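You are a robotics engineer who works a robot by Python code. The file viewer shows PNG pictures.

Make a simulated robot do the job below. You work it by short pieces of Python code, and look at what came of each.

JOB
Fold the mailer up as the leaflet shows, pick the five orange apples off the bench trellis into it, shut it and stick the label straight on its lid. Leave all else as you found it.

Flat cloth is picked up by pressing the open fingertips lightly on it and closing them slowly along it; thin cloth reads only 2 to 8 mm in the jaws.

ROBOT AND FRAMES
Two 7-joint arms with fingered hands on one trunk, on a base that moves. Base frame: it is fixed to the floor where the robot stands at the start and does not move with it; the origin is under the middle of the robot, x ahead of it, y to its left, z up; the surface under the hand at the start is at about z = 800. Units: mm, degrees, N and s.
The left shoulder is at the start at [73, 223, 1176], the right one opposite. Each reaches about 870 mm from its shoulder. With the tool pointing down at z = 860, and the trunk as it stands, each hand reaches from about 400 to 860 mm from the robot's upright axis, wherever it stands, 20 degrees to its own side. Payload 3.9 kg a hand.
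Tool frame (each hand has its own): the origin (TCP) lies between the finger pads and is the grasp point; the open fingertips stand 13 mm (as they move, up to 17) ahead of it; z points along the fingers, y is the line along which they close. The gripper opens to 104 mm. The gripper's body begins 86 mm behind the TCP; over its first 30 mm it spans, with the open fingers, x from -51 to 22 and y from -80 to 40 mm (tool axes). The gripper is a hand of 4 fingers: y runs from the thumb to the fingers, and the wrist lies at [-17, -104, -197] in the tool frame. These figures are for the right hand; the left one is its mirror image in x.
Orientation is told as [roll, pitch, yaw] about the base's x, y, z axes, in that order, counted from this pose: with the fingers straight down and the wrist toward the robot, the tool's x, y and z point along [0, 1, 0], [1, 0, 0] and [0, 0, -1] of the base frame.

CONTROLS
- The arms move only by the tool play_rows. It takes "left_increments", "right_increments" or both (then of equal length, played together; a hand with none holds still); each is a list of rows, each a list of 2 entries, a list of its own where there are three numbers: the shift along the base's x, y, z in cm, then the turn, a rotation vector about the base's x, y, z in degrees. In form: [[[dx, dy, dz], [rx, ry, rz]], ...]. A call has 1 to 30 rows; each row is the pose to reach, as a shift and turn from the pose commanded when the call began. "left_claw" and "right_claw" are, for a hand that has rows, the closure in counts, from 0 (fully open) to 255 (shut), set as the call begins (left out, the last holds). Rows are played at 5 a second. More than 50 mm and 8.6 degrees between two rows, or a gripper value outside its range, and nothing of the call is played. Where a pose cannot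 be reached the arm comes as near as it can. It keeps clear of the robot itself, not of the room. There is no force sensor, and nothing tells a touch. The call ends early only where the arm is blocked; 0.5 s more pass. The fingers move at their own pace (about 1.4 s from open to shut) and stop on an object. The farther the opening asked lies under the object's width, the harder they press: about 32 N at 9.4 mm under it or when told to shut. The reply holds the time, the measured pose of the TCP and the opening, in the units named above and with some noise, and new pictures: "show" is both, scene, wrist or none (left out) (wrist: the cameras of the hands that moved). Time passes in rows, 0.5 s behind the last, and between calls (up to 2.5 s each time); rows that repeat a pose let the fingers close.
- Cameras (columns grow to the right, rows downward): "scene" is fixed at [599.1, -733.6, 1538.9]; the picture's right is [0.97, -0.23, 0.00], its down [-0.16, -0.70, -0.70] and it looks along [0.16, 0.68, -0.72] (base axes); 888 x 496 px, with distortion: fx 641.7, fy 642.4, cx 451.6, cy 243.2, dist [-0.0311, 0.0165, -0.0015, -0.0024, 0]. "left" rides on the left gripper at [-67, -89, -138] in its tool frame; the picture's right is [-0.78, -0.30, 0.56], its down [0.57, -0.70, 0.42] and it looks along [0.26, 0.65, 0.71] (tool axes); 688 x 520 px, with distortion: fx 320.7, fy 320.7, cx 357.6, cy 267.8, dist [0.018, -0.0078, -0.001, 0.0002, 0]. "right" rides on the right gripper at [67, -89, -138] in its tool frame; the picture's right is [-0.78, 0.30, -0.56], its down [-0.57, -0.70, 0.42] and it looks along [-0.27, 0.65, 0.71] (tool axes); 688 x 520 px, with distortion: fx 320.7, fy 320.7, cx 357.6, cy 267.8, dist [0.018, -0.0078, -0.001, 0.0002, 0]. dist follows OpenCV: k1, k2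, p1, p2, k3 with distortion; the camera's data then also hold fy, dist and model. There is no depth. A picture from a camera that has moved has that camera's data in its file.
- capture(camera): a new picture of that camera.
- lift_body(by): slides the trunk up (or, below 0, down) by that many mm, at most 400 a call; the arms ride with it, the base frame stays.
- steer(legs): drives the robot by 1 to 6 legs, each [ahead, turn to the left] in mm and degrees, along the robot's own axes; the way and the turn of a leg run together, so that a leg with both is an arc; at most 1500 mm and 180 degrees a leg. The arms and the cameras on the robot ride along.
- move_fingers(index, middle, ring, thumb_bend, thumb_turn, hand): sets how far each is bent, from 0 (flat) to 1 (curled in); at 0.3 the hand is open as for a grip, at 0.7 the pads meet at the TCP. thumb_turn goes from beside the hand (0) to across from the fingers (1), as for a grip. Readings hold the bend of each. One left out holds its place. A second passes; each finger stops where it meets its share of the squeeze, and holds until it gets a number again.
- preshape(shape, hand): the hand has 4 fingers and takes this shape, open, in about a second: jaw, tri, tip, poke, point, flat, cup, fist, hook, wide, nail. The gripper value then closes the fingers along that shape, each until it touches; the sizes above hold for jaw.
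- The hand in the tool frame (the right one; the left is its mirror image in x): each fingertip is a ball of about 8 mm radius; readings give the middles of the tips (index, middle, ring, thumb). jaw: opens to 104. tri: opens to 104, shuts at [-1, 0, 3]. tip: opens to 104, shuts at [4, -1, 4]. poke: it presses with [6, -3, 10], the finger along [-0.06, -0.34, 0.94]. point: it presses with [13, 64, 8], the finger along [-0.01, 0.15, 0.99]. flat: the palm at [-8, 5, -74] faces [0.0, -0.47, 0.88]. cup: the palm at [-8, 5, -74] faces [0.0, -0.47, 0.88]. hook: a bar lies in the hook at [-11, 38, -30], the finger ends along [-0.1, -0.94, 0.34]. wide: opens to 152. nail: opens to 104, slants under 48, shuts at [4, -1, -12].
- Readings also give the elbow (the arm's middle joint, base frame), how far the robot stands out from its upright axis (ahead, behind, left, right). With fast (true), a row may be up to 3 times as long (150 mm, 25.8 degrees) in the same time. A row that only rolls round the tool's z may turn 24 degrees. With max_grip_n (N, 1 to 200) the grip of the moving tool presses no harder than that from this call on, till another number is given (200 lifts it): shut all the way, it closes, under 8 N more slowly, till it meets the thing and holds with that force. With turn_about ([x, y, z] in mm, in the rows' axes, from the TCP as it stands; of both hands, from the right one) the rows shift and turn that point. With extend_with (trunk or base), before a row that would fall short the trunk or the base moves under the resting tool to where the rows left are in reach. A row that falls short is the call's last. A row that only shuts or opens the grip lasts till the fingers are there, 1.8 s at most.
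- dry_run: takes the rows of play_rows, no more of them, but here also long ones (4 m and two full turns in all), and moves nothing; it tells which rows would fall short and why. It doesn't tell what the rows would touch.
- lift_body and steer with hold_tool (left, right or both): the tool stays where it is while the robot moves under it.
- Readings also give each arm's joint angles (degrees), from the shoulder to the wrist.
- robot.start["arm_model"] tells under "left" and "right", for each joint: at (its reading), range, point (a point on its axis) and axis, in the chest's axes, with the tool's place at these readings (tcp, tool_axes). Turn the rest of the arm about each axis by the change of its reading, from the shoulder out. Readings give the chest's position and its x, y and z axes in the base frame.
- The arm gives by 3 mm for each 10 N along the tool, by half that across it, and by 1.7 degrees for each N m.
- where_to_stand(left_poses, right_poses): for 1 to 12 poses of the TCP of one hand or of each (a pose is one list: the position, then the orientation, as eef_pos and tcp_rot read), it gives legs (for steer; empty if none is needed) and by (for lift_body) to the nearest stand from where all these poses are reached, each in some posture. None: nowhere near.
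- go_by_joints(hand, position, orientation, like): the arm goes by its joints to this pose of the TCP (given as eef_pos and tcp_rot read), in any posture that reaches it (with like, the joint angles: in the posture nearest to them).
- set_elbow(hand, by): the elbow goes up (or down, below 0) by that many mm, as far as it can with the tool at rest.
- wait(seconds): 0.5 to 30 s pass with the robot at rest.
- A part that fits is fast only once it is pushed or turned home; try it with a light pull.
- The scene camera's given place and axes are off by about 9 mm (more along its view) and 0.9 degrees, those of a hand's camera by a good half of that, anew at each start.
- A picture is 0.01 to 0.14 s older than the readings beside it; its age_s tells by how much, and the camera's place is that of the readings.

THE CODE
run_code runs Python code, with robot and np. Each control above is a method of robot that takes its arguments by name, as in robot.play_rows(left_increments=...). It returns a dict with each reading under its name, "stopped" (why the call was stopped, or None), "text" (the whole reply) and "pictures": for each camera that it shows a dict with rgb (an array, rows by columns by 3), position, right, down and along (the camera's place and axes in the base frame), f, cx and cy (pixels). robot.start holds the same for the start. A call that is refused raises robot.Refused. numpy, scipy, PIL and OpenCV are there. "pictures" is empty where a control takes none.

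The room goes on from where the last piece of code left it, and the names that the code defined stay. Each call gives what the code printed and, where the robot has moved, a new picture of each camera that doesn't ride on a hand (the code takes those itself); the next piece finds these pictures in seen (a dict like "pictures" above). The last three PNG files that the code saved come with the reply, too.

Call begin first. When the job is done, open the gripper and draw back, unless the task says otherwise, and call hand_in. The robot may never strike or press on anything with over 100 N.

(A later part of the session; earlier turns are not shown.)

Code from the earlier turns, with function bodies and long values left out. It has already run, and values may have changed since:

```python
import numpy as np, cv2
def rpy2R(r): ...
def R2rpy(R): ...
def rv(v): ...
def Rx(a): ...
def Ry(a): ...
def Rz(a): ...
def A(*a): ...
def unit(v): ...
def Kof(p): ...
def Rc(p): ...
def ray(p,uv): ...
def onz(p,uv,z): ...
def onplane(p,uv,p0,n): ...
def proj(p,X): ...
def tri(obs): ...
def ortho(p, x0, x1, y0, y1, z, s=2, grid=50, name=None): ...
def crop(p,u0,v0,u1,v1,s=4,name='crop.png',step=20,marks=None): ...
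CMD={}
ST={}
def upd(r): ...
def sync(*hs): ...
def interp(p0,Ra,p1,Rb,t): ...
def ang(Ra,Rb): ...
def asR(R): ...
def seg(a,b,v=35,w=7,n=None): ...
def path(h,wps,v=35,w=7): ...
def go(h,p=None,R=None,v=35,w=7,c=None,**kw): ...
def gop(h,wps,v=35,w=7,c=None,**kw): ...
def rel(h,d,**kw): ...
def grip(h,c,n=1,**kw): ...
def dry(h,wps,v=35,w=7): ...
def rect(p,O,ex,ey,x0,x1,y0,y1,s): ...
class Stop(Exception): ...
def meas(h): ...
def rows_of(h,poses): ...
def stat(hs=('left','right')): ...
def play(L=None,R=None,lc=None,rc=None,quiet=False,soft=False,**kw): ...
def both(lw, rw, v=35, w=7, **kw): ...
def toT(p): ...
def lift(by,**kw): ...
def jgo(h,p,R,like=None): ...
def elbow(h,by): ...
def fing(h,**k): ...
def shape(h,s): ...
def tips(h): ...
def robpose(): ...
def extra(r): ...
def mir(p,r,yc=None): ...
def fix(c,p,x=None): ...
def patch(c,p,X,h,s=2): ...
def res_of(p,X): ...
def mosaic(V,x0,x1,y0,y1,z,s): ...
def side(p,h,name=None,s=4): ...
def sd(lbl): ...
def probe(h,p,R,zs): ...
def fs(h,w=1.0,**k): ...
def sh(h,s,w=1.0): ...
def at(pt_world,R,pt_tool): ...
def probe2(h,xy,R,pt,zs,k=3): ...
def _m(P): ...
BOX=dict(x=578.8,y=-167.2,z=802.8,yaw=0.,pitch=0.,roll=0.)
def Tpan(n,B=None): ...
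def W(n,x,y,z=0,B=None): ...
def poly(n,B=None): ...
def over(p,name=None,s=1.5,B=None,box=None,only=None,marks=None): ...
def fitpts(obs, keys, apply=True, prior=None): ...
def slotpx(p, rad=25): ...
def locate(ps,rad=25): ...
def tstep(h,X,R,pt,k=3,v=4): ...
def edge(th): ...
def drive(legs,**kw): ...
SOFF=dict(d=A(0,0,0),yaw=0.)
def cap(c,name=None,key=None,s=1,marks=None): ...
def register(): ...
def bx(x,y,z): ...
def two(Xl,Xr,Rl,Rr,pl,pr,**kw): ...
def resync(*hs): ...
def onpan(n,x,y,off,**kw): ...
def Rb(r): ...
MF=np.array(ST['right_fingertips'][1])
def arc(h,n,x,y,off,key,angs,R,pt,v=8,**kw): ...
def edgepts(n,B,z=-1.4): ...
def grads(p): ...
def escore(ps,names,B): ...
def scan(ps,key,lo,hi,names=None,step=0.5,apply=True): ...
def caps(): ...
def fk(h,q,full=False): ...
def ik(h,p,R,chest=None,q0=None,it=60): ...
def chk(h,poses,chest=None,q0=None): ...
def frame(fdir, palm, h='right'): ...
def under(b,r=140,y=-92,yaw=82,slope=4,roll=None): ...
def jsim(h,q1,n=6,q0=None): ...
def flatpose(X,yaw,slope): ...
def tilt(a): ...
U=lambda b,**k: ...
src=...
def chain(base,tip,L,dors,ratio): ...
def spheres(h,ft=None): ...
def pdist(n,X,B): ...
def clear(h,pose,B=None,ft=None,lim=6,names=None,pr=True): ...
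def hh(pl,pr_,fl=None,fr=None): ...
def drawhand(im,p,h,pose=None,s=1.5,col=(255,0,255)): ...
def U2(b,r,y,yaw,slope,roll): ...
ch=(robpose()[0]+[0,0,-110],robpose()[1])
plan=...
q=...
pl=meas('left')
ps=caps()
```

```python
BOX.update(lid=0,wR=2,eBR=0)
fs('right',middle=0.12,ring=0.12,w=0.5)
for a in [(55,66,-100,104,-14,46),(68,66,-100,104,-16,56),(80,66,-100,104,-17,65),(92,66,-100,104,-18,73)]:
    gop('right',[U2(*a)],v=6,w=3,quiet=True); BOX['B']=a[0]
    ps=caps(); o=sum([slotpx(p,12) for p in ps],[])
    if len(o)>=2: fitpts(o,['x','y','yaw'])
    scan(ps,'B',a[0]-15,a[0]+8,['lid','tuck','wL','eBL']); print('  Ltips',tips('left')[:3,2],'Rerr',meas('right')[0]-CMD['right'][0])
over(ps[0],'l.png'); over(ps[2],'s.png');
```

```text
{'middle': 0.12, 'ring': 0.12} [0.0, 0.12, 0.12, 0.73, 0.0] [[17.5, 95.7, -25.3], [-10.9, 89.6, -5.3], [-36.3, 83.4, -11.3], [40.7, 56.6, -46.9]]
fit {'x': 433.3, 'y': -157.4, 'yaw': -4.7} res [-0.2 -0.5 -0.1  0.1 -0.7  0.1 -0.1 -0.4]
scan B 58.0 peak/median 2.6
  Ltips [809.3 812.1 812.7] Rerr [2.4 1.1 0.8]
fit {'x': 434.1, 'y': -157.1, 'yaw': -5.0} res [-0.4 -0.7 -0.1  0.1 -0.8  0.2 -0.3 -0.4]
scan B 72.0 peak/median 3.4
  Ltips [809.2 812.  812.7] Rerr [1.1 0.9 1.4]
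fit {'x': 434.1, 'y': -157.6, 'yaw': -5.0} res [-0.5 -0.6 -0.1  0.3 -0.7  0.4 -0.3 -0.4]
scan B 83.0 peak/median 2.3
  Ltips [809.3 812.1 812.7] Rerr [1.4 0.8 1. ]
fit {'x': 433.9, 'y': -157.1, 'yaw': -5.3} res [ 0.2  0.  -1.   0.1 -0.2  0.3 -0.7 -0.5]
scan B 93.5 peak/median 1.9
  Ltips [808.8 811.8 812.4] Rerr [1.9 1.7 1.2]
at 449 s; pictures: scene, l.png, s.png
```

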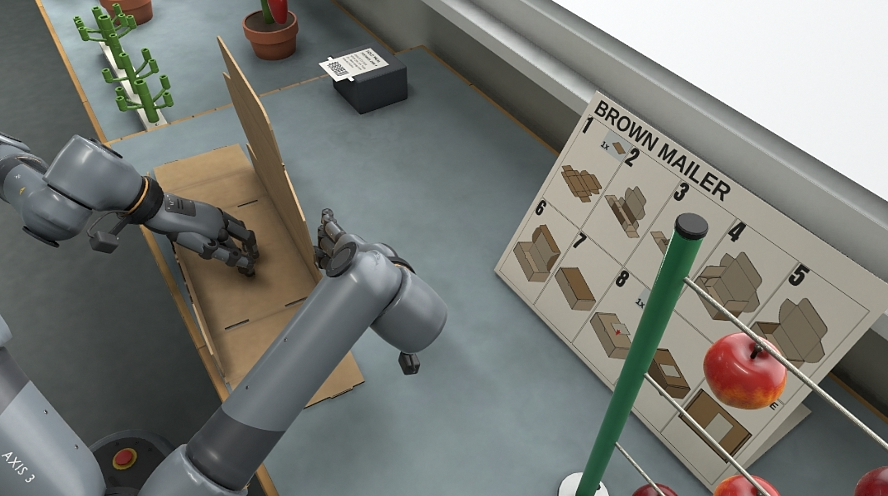

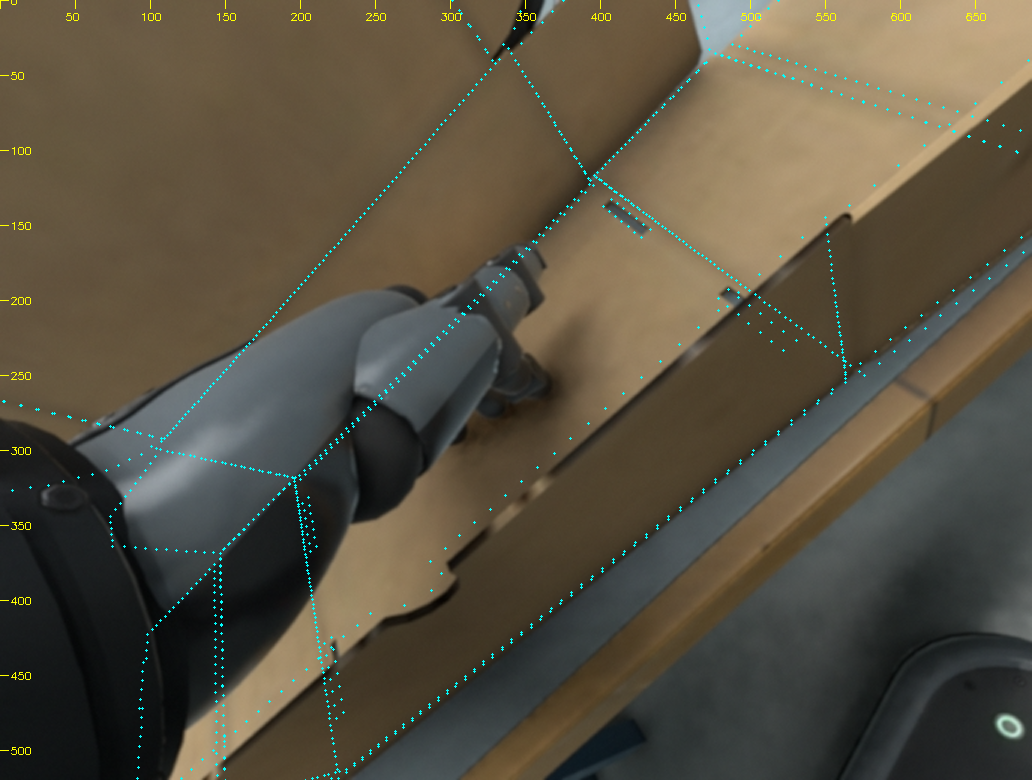

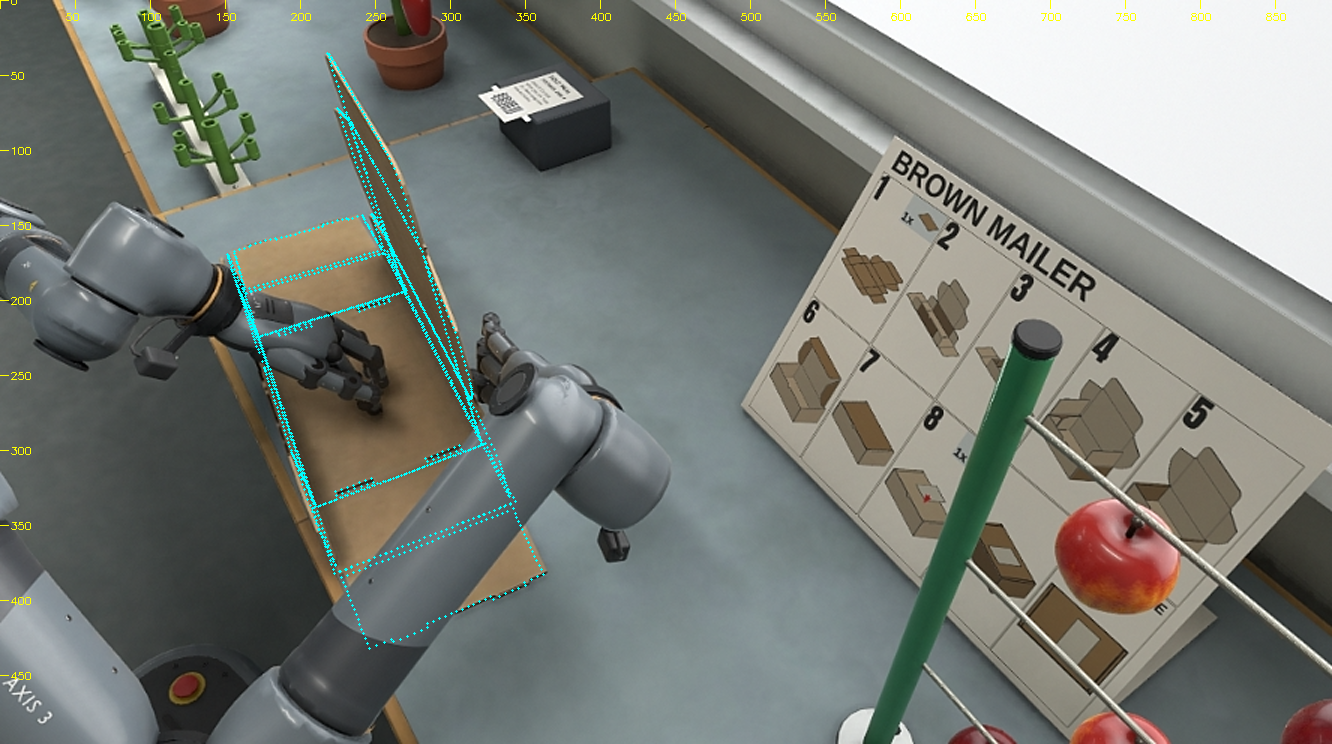

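```python
print(ST['left_fingertips']); stat()
for b in (110,118,124,128):
    Bb={**BOX,'B':b,'lid':2}; print(b); clear('left',meas('left'),Bb,None,40,['B','lid','tuck','wL','wR','F'])
    print(W('tuck',392,0,B=Bb))
c,yw=robpose(); P,R,pts,_=fk('left',ST['left_joint angles'],True); print(pts[3:]@Rz(yw).T+c)
print(hh(meas('left'),U2(126,66,-100,104,-22,86)))
```

```text
[[-12.0, 55.4, 3.6], [10.9, 60.0, 0.2], [35.0, 58.9, -0.3], [-41.2, 56.2, -47.0]]
  L p=[ 379.8 -172.6  816.4] rpy=[  0.    4.2 -12.2] err=[ 1.2 -1.5  5. ] aerr=1.8 gap=43.8 j=[34, 18, -72, 125, 10, -96, 60] elb=[164, 161, 895] t=449.2
  R p=[ 594.4 -319.   878.9] rpy=[-65.3   2.8 128.6] err=[1.9 1.7 1.2] aerr=0.6 gap=36.9 j=[-7, 38, 21, 115, 101, -76, -132] elb=[181, -543, 900] t=449.2
110
    table:idx3=1 F:th1=17 B:mid1=31 lid:mid1=32
[ 400.3 -154.  1090.3]
118
    table:idx3=1 F:th1=17 B:mid1=21 lid:mid1=21 tuck:wrist=38
[ 361.4 -150.4 1071.4]
124
    table:idx3=1 tuck:wrist=5 lid:mid1=12 B:mid1=13 F:th1=17
[ 334.2 -147.9 1053.9]
128
    tuck:wrist=-16 table:idx3=1 lid:mid1=7 B:mid1=7 F:th1=17
[ 317.1 -146.3 1040.6]
[[ 163.6  158.7  894.4]
 [ 202.9   54.1  911.1]
 [ 293.7 -138.7 1021.1]
 [ 322.8 -145.   974.8]]
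L.th3-R.idx3=40
at 449 s; pictures: none, as the robot has not moved
```

```python
pl=[(102,66,-100,104,-20,79),(112,66,-100,104,-21,83),(124,66,-100,104,-23,87)]
gop('right',[U2(*a) for a in pl],v=6,w=3); BOX['B']=123
ps=caps(); o=sum([slotpx(p,12) for p in ps],[])
if len(o)>=2: fitpts(o,['x','y','yaw'])
scan(ps,'B',110,135,['eBL','eBR']); scan(ps,'lid',-10,15,['lid','tuck','wL','wR']); over(ps[2],'a.png')
gop('right',[U2(*a) for a in [(112,66,-100,104,-21,83),(100,66,-100,104,-20,78),(85,66,-100,104,-18,70),(68,66,-100,104,-18,62)]],v=8,w=3,quiet=True)
upd(robot.wait(seconds=3)); BOX.update(B=88,lid=0)
ps=caps(); scan(ps,'B',70,100,['lid','tuck','wL','wR','eBL','eBR']); scan(ps[:1],'F',75,95); over(ps[0],'l.png'); over(ps[2],'s.png');
```

```text
R p=[ 550.7 -316.   901.4] rpy=[-72.2  17.4 126.2] err=[2.2 0.2 3.9] aerr=0.5 gap=36.8 j=[-19, 35, 24, 133, 92, -70, -138] elb=[120, -550, 899] t=451.5
scan B 123.5 peak/median 1.4
scan lid 2.5 peak/median 3.2
scan B 81.0 peak/median 2.0
scan F 88.0 peak/median 9.9
at 458 s; pictures: scene, a.png, l.png, s.png
```

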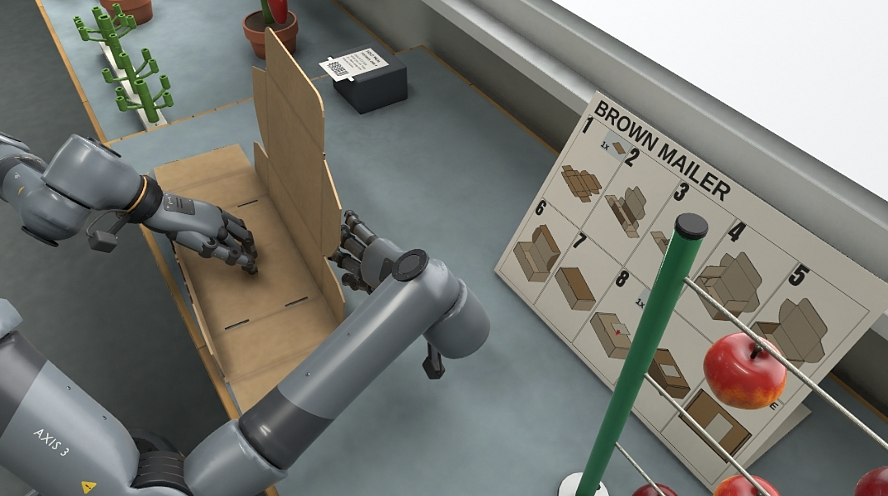

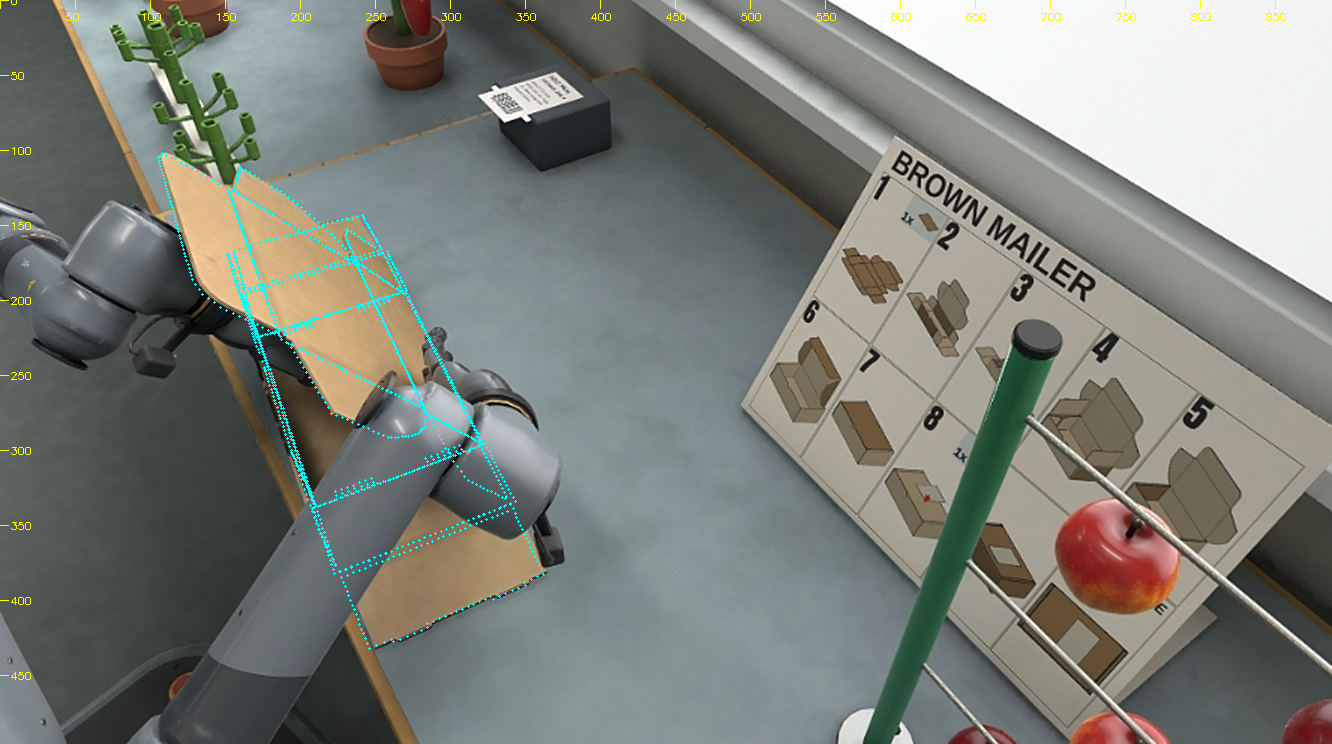

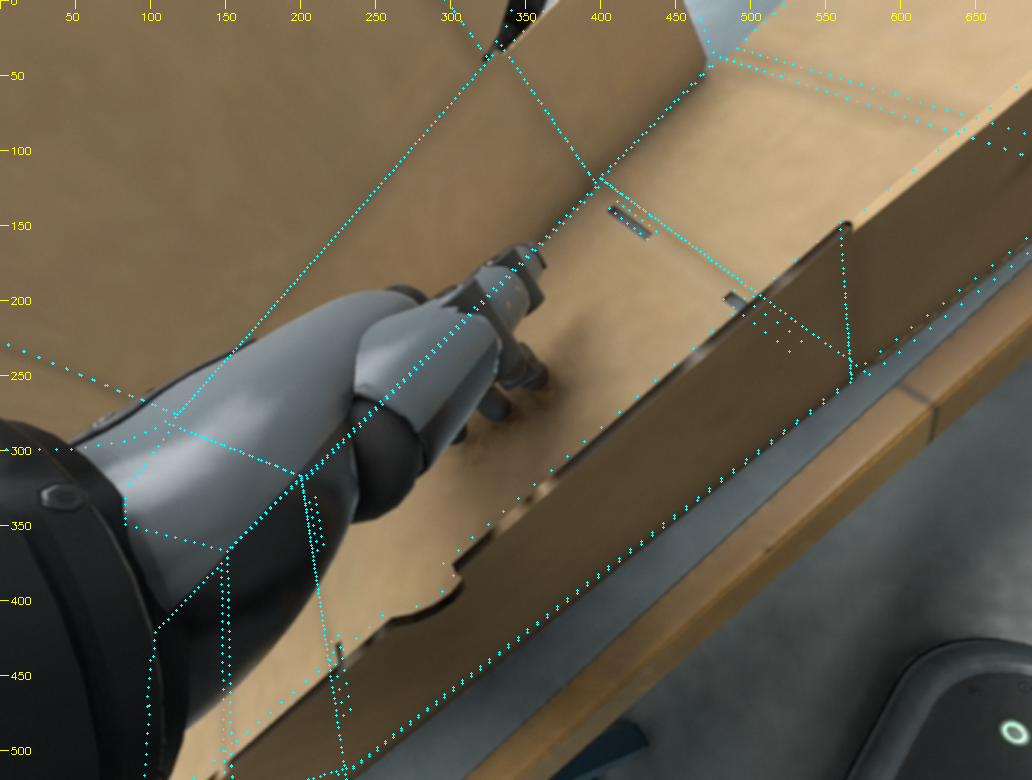

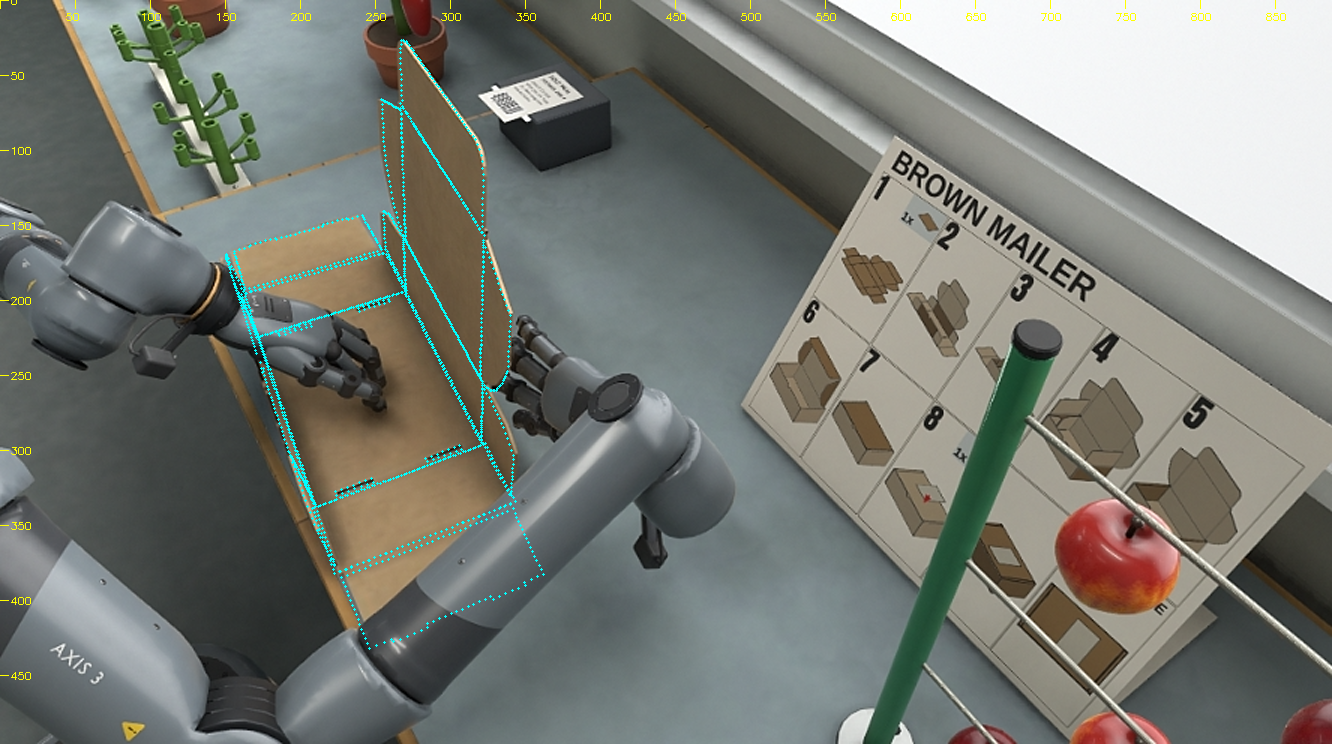

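```python
ML=np.array([11.5,60,4.4])
rel('left',[0,0,16],v=5,quiet=True); fs('left',index=.3,middle=.3,ring=.3,w=0.5); resync('left')
Rh=Rb([0,3,-10]); H=bx(-16,-25,810.3)
for b in (128,135): clear('left',at(H,Rh,ML),{**BOX,'B':b},None,30)
gop('left',[at(H+[0,0,10],Rh,ML),at(H+[0,0,-7],Rh,ML)],v=5); print(tips('left'))
pl=[(80,66,-100,104,-18,68),(92,66,-100,104,-19,74),(102,66,-100,104,-20,79),(112,66,-100,104,-21,83),(124,66,-100,104,-23,87),(130,66,-100,104,-24,89),(136,66,-100,104,-25,91)]
print(dry('right',[U2(*a) for a in pl]), hh(meas('left'),U2(*pl[-1])))
```

```text
{'index': 0.3, 'middle': 0.3, 'ring': 0.3} [0.3, 0.3, 0.3, 0.36, 0.0] [[-11.5, 59.5, 2.9], [11.0, 59.8, 4.3], [35.0, 58.9, -0.3], [-41.2, 56.2, -47.0]]
resync left [0.7 0.3 0.8]
    base:mid3=0 F:th1=1 table:mid3=3 tuck:wrist=17 lid:palm=28
    tuck:wrist=-15 base:mid3=0 F:th1=1 table:mid3=3 lid:palm=9 B:mid1=27
  L p=[ 355.1 -177.5  815.4] rpy=[  0.3   1.6 -15. ] err=[ 0.1 -1.6  4.6] aerr=1.5 gap=42.6 j=[32, 20, -76, 129, 5, -94, 60] elb=[150, 167, 886] t=463.1
[[ 409.5 -203.9  810.8]
 [ 415.6 -181.6  811.5]
 [ 421.1 -158.9  814.2]
 [ 399.9 -232.4  860.6]]
every row is in reach
right fingertips at the last pose, as now bent (base frame): [[519.0, -86.0, 854.0], [537.0, -63.0, 876.0], [533.0, -59.0, 903.0], [541.0, -134.0, 853.0]] L.th3-R.idx3=48
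at 463 s; pictures: scene
```

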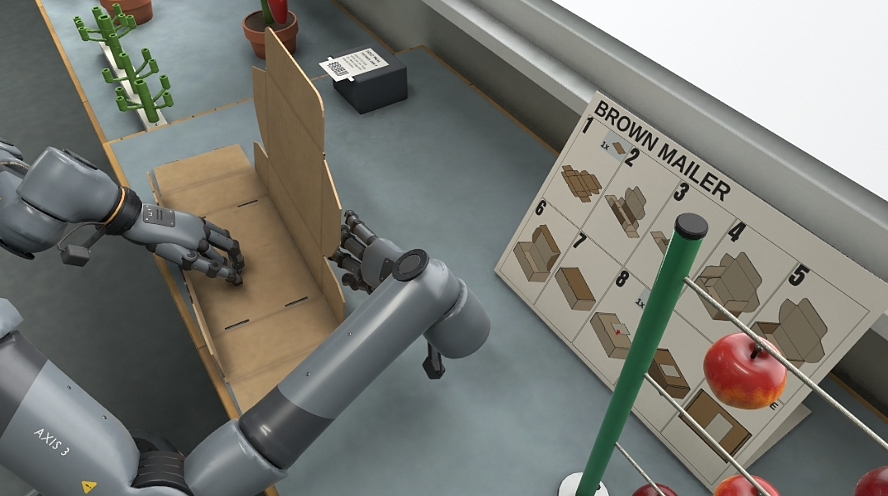

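```python
gop('right',[U2(*a) for a in pl],v=6,w=3); BOX['B']=134
ps=caps(); scan(ps,'B',120,142,['eBL','eBR']); scan(ps,'lid',-15,15,['lid','tuck','wL','wR']); over(ps[2],'a.png')
gop('right',[U2(*a) for a in [(124,66,-100,104,-23,87),(112,66,-100,104,-21,83),(100,66,-100,104,-20,78),(85,66,-100,104,-18,70),(68,66,-100,104,-18,62)]],v=8,w=3,quiet=True)
upd(robot.wait(seconds=3)); BOX.update(B=88,lid=0)
ps=caps(); locate(ps,12); scan(ps,'B',70,100,['lid','tuck','wL','wR','eBL','eBR']); scan(ps[:1],'F',75,95); over(ps[0],'l.png'); over(ps[2],'s.png');
```

```text
R p=[ 535.1 -316.4  901. ] rpy=[-74.3  22.  123.6] err=[ 3.2 -1.3  2.4] aerr=0.5 gap=36.8 j=[-24, 33, 23, 139, 87, -66, -140] elb=[90, -547, 903] t=467.8
scan B 135.5 peak/median 1.6
scan lid -2.5 peak/median 3.8
fit {'x': 434.5, 'y': -157.2, 'yaw': -5.2} res [ 0.2 -0.3 -0.2  0.1 -0.3 -0.   0.2 -0.7]
fit {'x': 434.3, 'y': -157.2, 'yaw': -5.2} res [ 0.2 -0.3 -0.2  0.2 -0.3 -0.   0.2 -0.8]
scan B 97.5 peak/median 3.2
scan F 87.5 peak/median 2.2
at 475 s; pictures: scene, a.png, l.png, s.png
```

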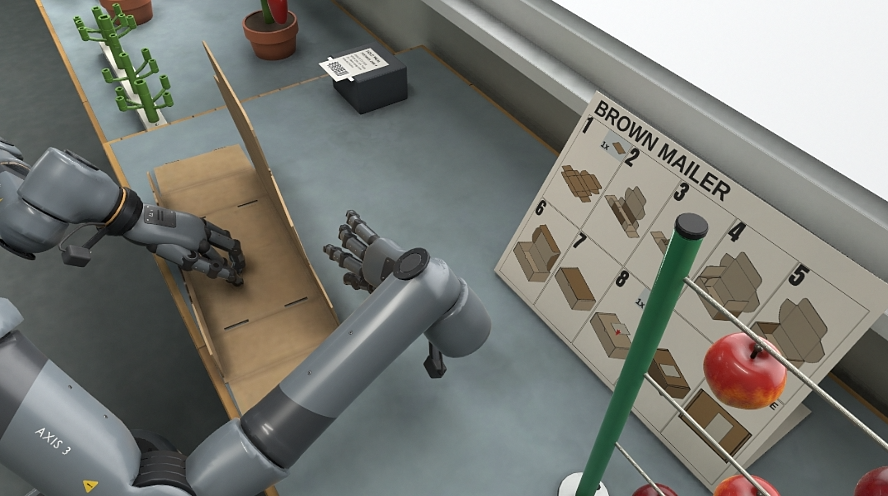

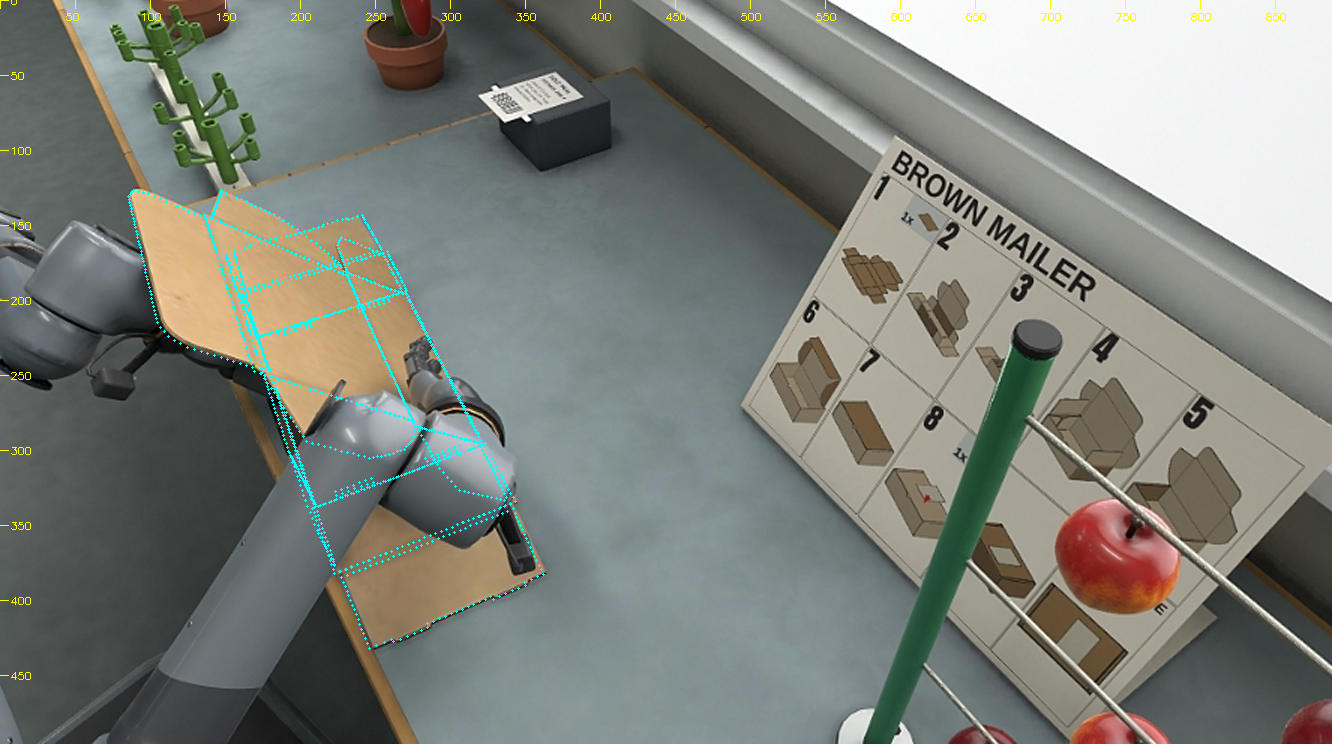

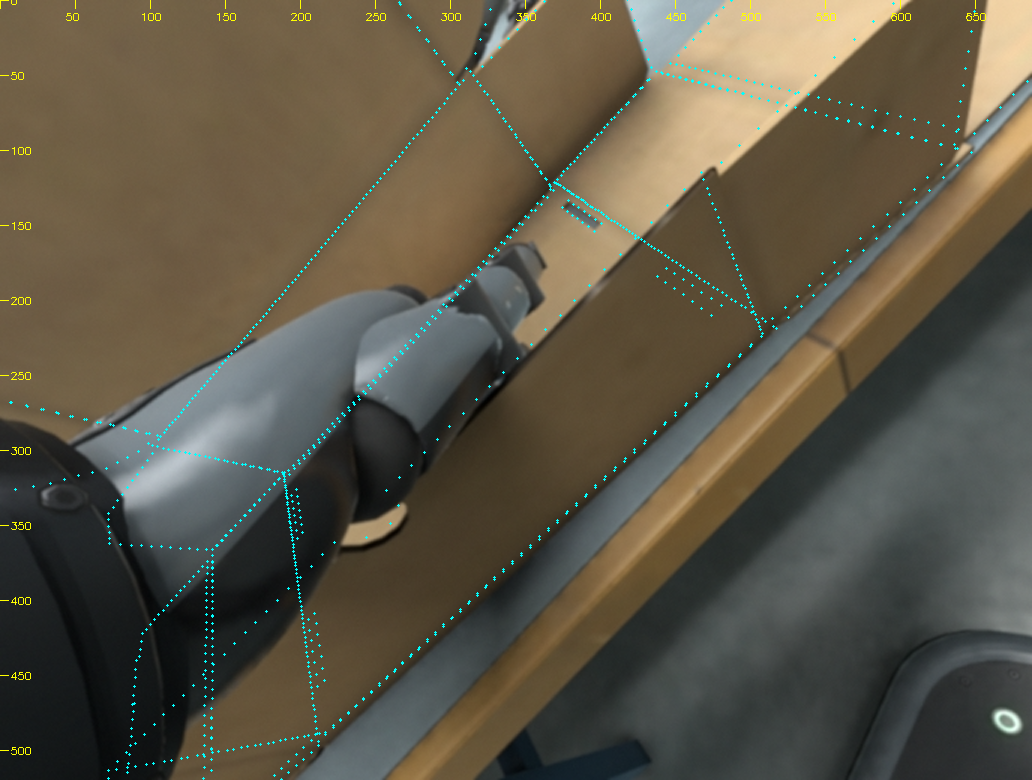

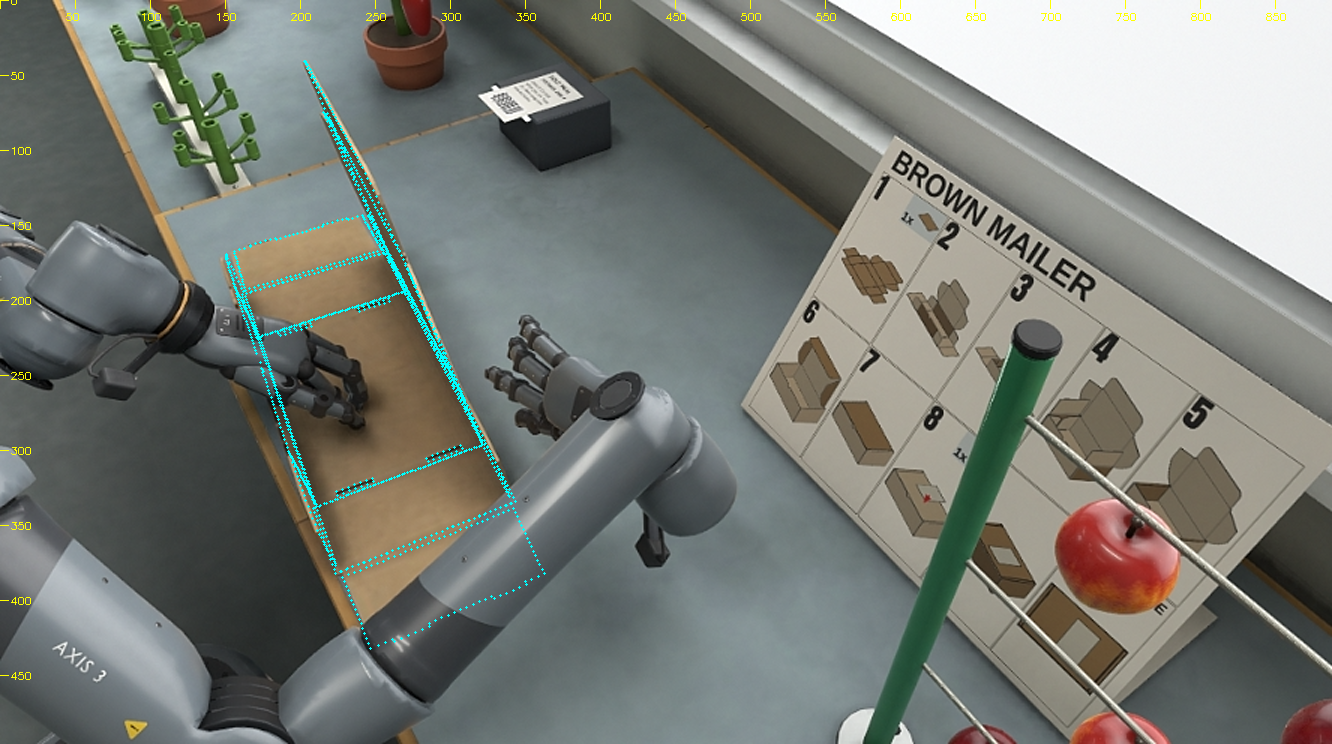

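```python
rel('left',[0,0,14],v=5,quiet=True); rel('left',[-15,0,110],v=15,quiet=True)
fd=lambda yaw,sl: A(np.cos(np.radians(yaw)),np.sin(np.radians(yaw)),-np.tan(np.radians(sl)))
w=[at([600,-385,900],frame(fd(90,10),[.5,0,-1]),MF),at([540,-410,950],frame(fd(65,15),[0,0,-1]),MF),at([480,-430,960],frame(fd(35,20),[0,0,-1]),MF)]
print(dry('right',w)); gop('right',w,v=25)
go('left',[340,-20,960],[0,0,0],v=25)
lift(90); drive([[0,-19],[-70,0]]); stat()
ps=caps(); locate(ps,15); crop(ps[2],40,0,340,170,4,'a.png'); over(ps[2],'s.png'); crop(ps[0],0,0,688,520,1.5,'l.png',50);
```

```text
right hand would fall short: row 3 (row 3: joint 1, 4 at its end (1 is at the shoulder); short by 26.0 mm and 8.0 degrees; another posture of the arm reaches the last pose; with extend_with the robot looks for a place from which the rows are in reach)
right fingertips at the last pose, as now bent (base frame): [[570.0, -230.0, 968.0], [590.0, -251.0, 945.0], [608.0, -271.0, 950.0], [525.0, -253.0, 981.0]]
!! STOP: None | ['right hand out of reach, approached as far as the arm can: row 17 (row 17: joint 1, 4 at its end (1 is at the shoulder); short by 6.0 mm and 2.0 degrees)']
  R p=[ 415.8 -484.2  921.3] rpy=[ 0.2 -9.2 42.5] err=[0. 0. 0.] aerr=0.0 gap=37.4 j=[-66, 49, 60, 144, 103, -55, -30] elb=[-24, -610, 1084] t=483.2
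Traceback (most recent call last):
  File "code74", line 5, in <module>
    print(dry('right',w)); gop('right',w,v=25)
                           ~~~^^^^^^^^^^^^^^^^
Stop
at 483 s; pictures: scene
```

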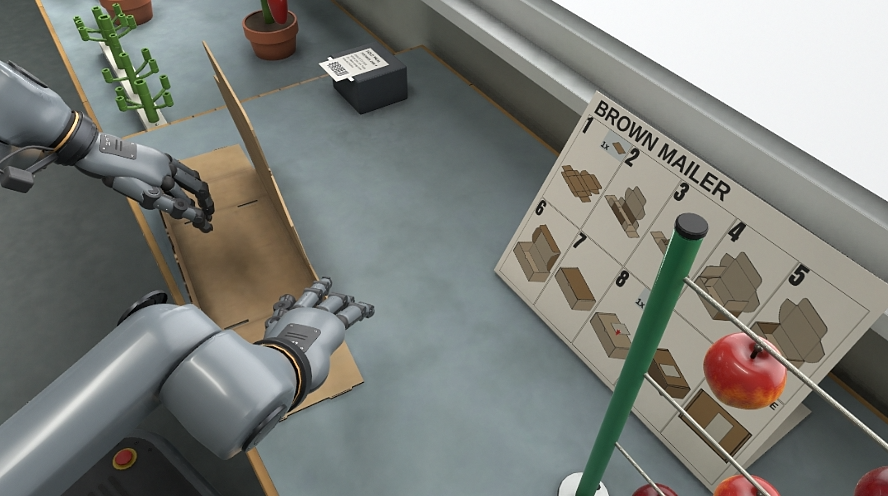

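```python
_play=play
def play(L=None,R=None,check=True,**kw):
    if check:
        P={h:list(v) for h,v in (('left',L),('right',R)) if v is not None}; n=max(len(v) for v in P.values())
        idx=np.unique(np.linspace(0,n-1,min(n,30)).round().astype(int))
        r=robot.dry_run(**{h+'_increments':rows_of(h,[P[h][min(i,len(P[h])-1)] for i in idx]) for h in P})
        if 'short' in r['text']: print('DRY:',[l for l in r['text'].split('\n') if 'short' in l],'of',len(idx)); raise Stop()
    return _play(L=L,R=R,**kw)
lift(100); drive([[-75,0],[0,-20]]); stat()
go('left',[330,-20,990],[0,0,0],v=25)
ps=caps(); locate(ps,15); crop(ps[2],40,0,340,170,4,'a.png'); over(ps[2],'s.png'); crop(ps[0],0,0,688,520,1.5,'l.png',50);
```

```text
robot (array([ -68.8, -190.9, 1221.7]), np.float64(-2.75910666234185))
  L p=[ 245.7 -312.3 1035.9] rpy=[ -0.    3.2 -35.4] err=[0. 0. 0.] aerr=0.0 gap=42.4 j=[44, 13, -65, 138, 22, -114, 63] elb=[236, 29, 1027] t=487.4
  R p=[ 210.9 -627.2 1022.5] rpy=[ 0.1 -9.1 22.6] err=[0. 0. 0.] aerr=0.0 gap=37.4 j=[-66, 49, 61, 144, 104, -55, -29] elb=[-246, -602, 1189] t=487.4
DRY: ['left hand would fall short: row 3, 4, 5, 6, 7, 8, 9, 10, 11, 12, 13 (row 3: joint 4, 6 at its end (1 is at the shoulder); short by 17.0 mm and 2.0 degrees; another posture of the arm reaches the last pose; with extend_with the robot looks for a place from which the rows are in reach)'] of 13
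Traceback (most recent call last):
  File "code75", line 11, in <module>
    go('left',[330,-20,990],[0,0,0],v=25)
    ~~^^^^^^^^^^^^^^^^^^^^^^^^^^^^^^^^^^^
  File "code75", line 8, in play
    if 'short' in r['text']: print('DRY:',[l for l in r['text'].split('\n') if 'short' in l],'of',len(idx)); raise Stop()
                                                                                                             ^^^^^^^^^^^^
Stop
at 487 s; pictures: scene
```

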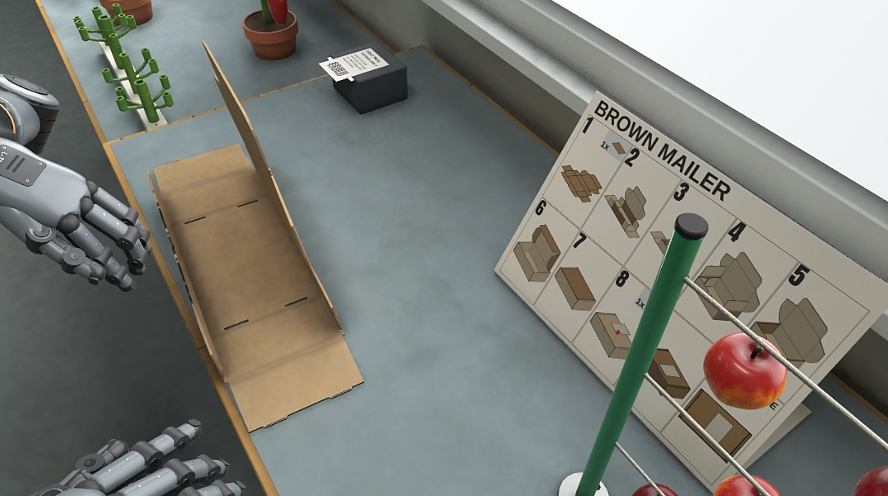

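```python
PL=(A(370,20,980),rpy2R([0,-10,-10])); PR=(A(370,-420,980),rpy2R([0,-10,5]))
ql=chk('left',[PL],None,[0,25,-15,125,0,-85,20]); jsim('left',ql,5)
qr=chk('right',[PR],None,[0,25,-15,125,0,-85,20]); jsim('right',qr,5)
```

```text
l p=[370  20 980] q=[-14   4  -9 143   3 -88   0] e=44/6 elb=[-33  45 935] wrist=[ 258   59 1126]
  t=0.0 tcp=[ 245. -313. 1033.] mid=[ 300. -338. 1027.] thumb=[ 269. -380. 1077.] wrist=[ 179. -245. 1236.] elb=[ 235.   29. 1026.] cam=[ 140. -320. 1176.]
  t=0.2 tcp=[ 292. -292. 1052.] mid=[ 347. -318. 1048.] thumb=[ 318. -351. 1107.] wrist=[ 230. -190. 1241.] elb=[180.  37. 980.] cam=[ 191. -275. 1197.]
  t=0.5 tcp=[ 349. -227. 1041.] mid=[ 407. -247. 1041.] thumb=[ 380. -277. 1101.] wrist=[ 271. -115. 1217.] elb=[114.  43. 949.] cam=[ 243. -208. 1181.]
  t=0.8 tcp=[ 385. -119.  997.] mid=[ 446. -129.  999.] thumb=[ 422. -165. 1057.] wrist=[ 283.  -29. 1174.] elb=[ 42.  46. 933.] cam=[ 272. -123. 1133.]
  t=1.0 tcp=[370.  22. 936.] mid=[431.  23. 937.] thumb=[416. -28. 987.] wrist=[ 258.   59. 1126.] elb=[-33.  45. 935.] cam=[ 262.  -27. 1068.]
  r p=[ 370 -420  980] q=[-10   7 -13 143   1 -88   5] e=15/2 elb=[ -33 -443  933] wrist=[ 243 -448 1146]
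  t=0.0 tcp=[ 212. -627. 1022.] mid=[ 297. -603. 1041.] thumb=[ 241. -571. 1077.] wrist=[  95. -695. 1199.] elb=[-244. -601. 1184.] cam=[  85. -608. 1144.]
  t=0.2 tcp=[ 216. -631.  956.] mid=[ 305. -618.  968.] thumb=[ 255. -579. 1008.] wrist=[ 105. -683. 1142.] elb=[-228. -575. 1096.] cam=[ 102. -595. 1087.]
  t=0.5 tcp=[ 254. -590.  909.] mid=[ 344. -584.  918.] thumb=[ 300. -541.  960.] wrist=[ 148. -634. 1100.] elb=[-181. -541. 1017.] cam=[ 150. -546. 1046.]
  t=0.8 tcp=[ 315. -514.  908.] mid=[ 405. -514.  917.] thumb=[ 363. -468.  958.] wrist=[ 205. -552. 1099.] elb=[-111. -496.  960.] cam=[ 212. -465. 1043.]
  t=1.0 tcp=[ 371. -421.  965.] mid=[ 460. -424.  983.] thumb=[ 416. -376. 1019.] wrist=[ 243. -448. 1146.] elb=[ -33. -443.  933.] cam=[ 259. -363. 1090.]
at 487 s; pictures: none, as the robot has not moved
```

```python
drive([[-65,2]])
PL=(A(350,20,980),rpy2R([0,-10,0])); PR=(A(350,-420,980),rpy2R([0,-10,5]))
ql=chk('left',[PL],None,[0,25,-15,125,0,-85,20]); qr=chk('right',[PR],None,[0,25,-15,125,0,-85,20])
jgo('right',*PR,like=qr); jgo('left',*PL,like=ql)
go('left',[330,60,1000],[0,-15,55],v=25)
ps=caps(); locate(ps,15); crop(ps[2],40,0,340,170,4,'a.png'); crop(ps[0],0,0,688,520,2,'l.png',50);
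```

```text
robot (array([-131.3, -189. , 1222.8]), np.float64(-0.7497013881019967))
  l p=[350  20 980] q=[ -4  10 -14 139  -5 -88  16] e=0/0 elb=[-53  76 936] wrist=[ 213   37 1155]
  r p=[ 350 -420  980] q=[ -4  18 -10 140   8 -85  15] e=0/0 elb=[ -58 -497  945] wrist=[ 215 -449 1155]
  R p=[ 349.4 -419.9  980.9] rpy=[ -0.2 -10.    4.7] err=[-0.6  0.1  0.9] aerr=0.4 gap=37.4 j=[-4, 42, -15, 141, 17, -77, 35] elb=[-61, -604, 1006] t=491.5
  L p=[349.5  20.1 979.9] rpy=[ -0.  -10.   -0.3] err=[-0.5  0.1 -0.1] aerr=0.3 gap=42.4 j=[-4, 15, -15, 139, -2, -87, 21] elb=[-52, 99, 941] t=493.7
  L p=[ 330.6   59.8 1000.3] rpy=[ -0.1 -15.1  55.1] err=[ 0.6 -0.2  0.3] aerr=0.2 gap=42.4 j=[5, 7, -25, 126, -47, -111, 58] elb=[-8, 54, 936] t=495.6
fit {'x': 437.2, 'y': -156.9, 'yaw': -3.3} res [ 1.1  1.2  2.1 -3.3 -5.3  3.3 -0.9 -0.4  2.3 -0.6  5.4 -2.3]
fit {'x': 437.2, 'y': -156.8, 'yaw': -3.2} res [ 1.1  1.   2.  -3.4 -5.   3.5 -0.8 -0.5  2.  -0.6  5.  -2.2]
at 496 s; pictures: scene, a.png, l.png
```

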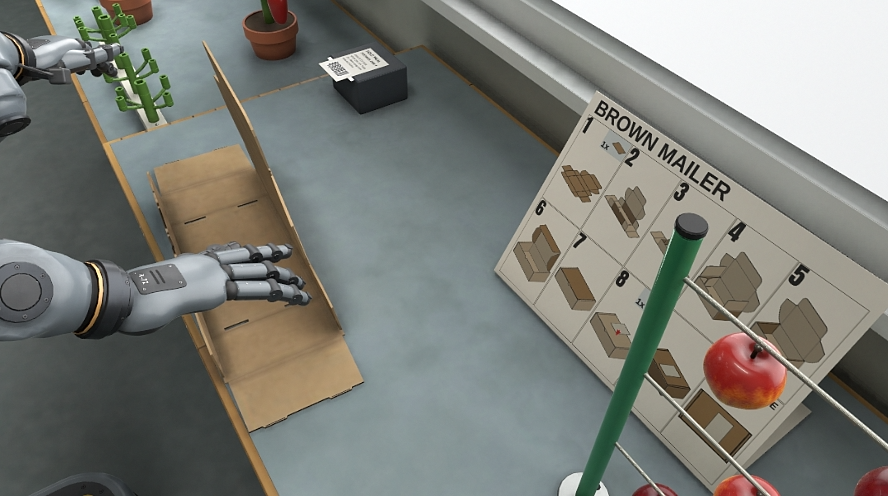

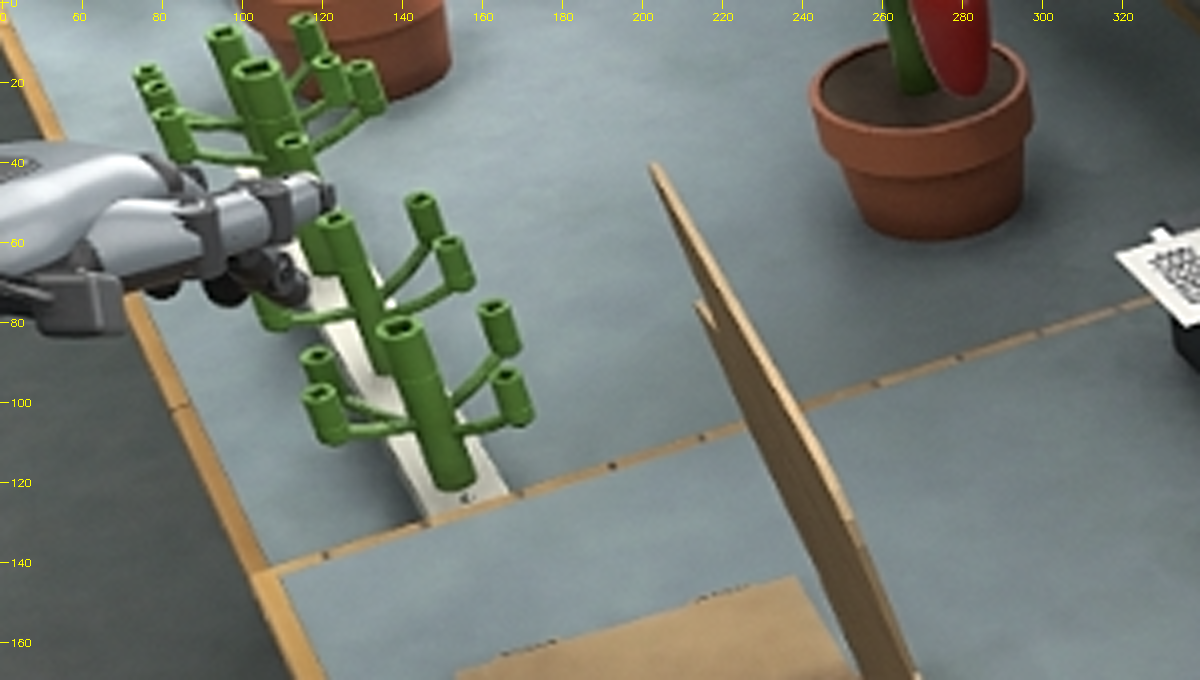

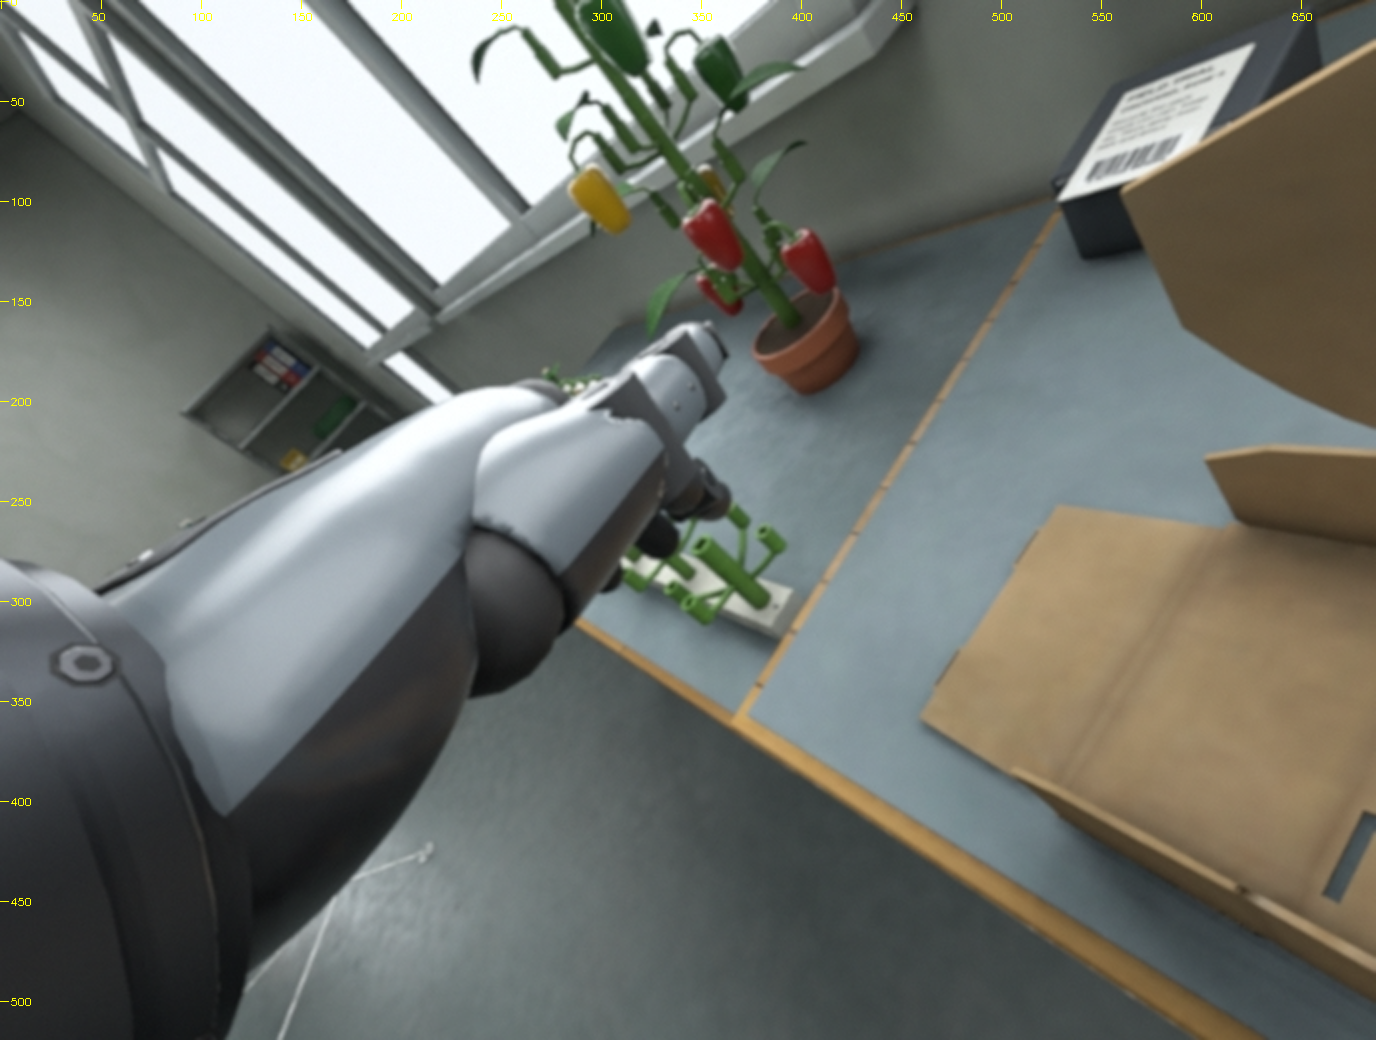

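```python
pl0,sc0=ps[0],ps[2]
both([([400,-20,960],[0,5,-20])],[([390,-330,960],[0,5,15])],v=25,quiet=True)
upd(robot.wait(seconds=0.5))
ph=[cap('left'),cap('right')]
for p in ph:
    o=slotpx(p,15); print(p['cam'],len(o))
    if len(o)>=2: fitpts(o,['x','y','yaw'],apply=False)
locate(ph,15); a=dict(BOX); SOFF.update(d=A(0,0,0),yaw=0.); locate([cap('scene')],15); b=dict(BOX); BOX.update(a)
over(ph[0],'l.png'); over(ph[1],'r.png')
print(tri([(pl0,(351,272)),(sc0,(139,81))]), tri([(pl0,(384,267)),(sc0,(166,93))]), onz(sc0,(104,143),800))
```

```text
left 4
fit {'x': 434.4, 'y': -152.2, 'yaw': -3.3} res [ 0.3  0.5 -0.4 -0.1  0.8  0.3 -0.5 -0.5]
right 4
fit {'x': 437.0, 'y': -151.5, 'yaw': -3.5} res [-0.6  0.3  0.6  0.2 -0.7  0.1  0.1 -0.3]
fit {'x': 435.6, 'y': -152.2, 'yaw': -3.5} res [-0.5 -0.4 -1.8 -1.1 -0.   0.1 -1.8 -0.6 -1.5  1.1 -0.7  1.3 -1.1  1.3 -0.5  1.2]
fit {'x': 435.7, 'y': -152.3, 'yaw': -3.5} res [-0.6 -0.3 -1.6 -1.2  0.4 -0.2 -1.9 -0.3 -1.1  0.9 -1.   1.  -0.9  1.  -0.1  1.2]
fit {'x': 435.9, 'y': -152.6, 'yaw': -3.6} res [-0.8  0.4  0.8 -0.3]
fit {'x': 436.3, 'y': -152.4, 'yaw': -3.7} res [-0.7  0.3  0.6 -0.3]
(array([427.1, 346.3, 852.5]), [0.1, 0.1]) (array([462.4, 315. , 828.6]), [1.2, 1.0]) [324.5 260.9 800. ]
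at 499 s; pictures: scene, l.png, r.png
```

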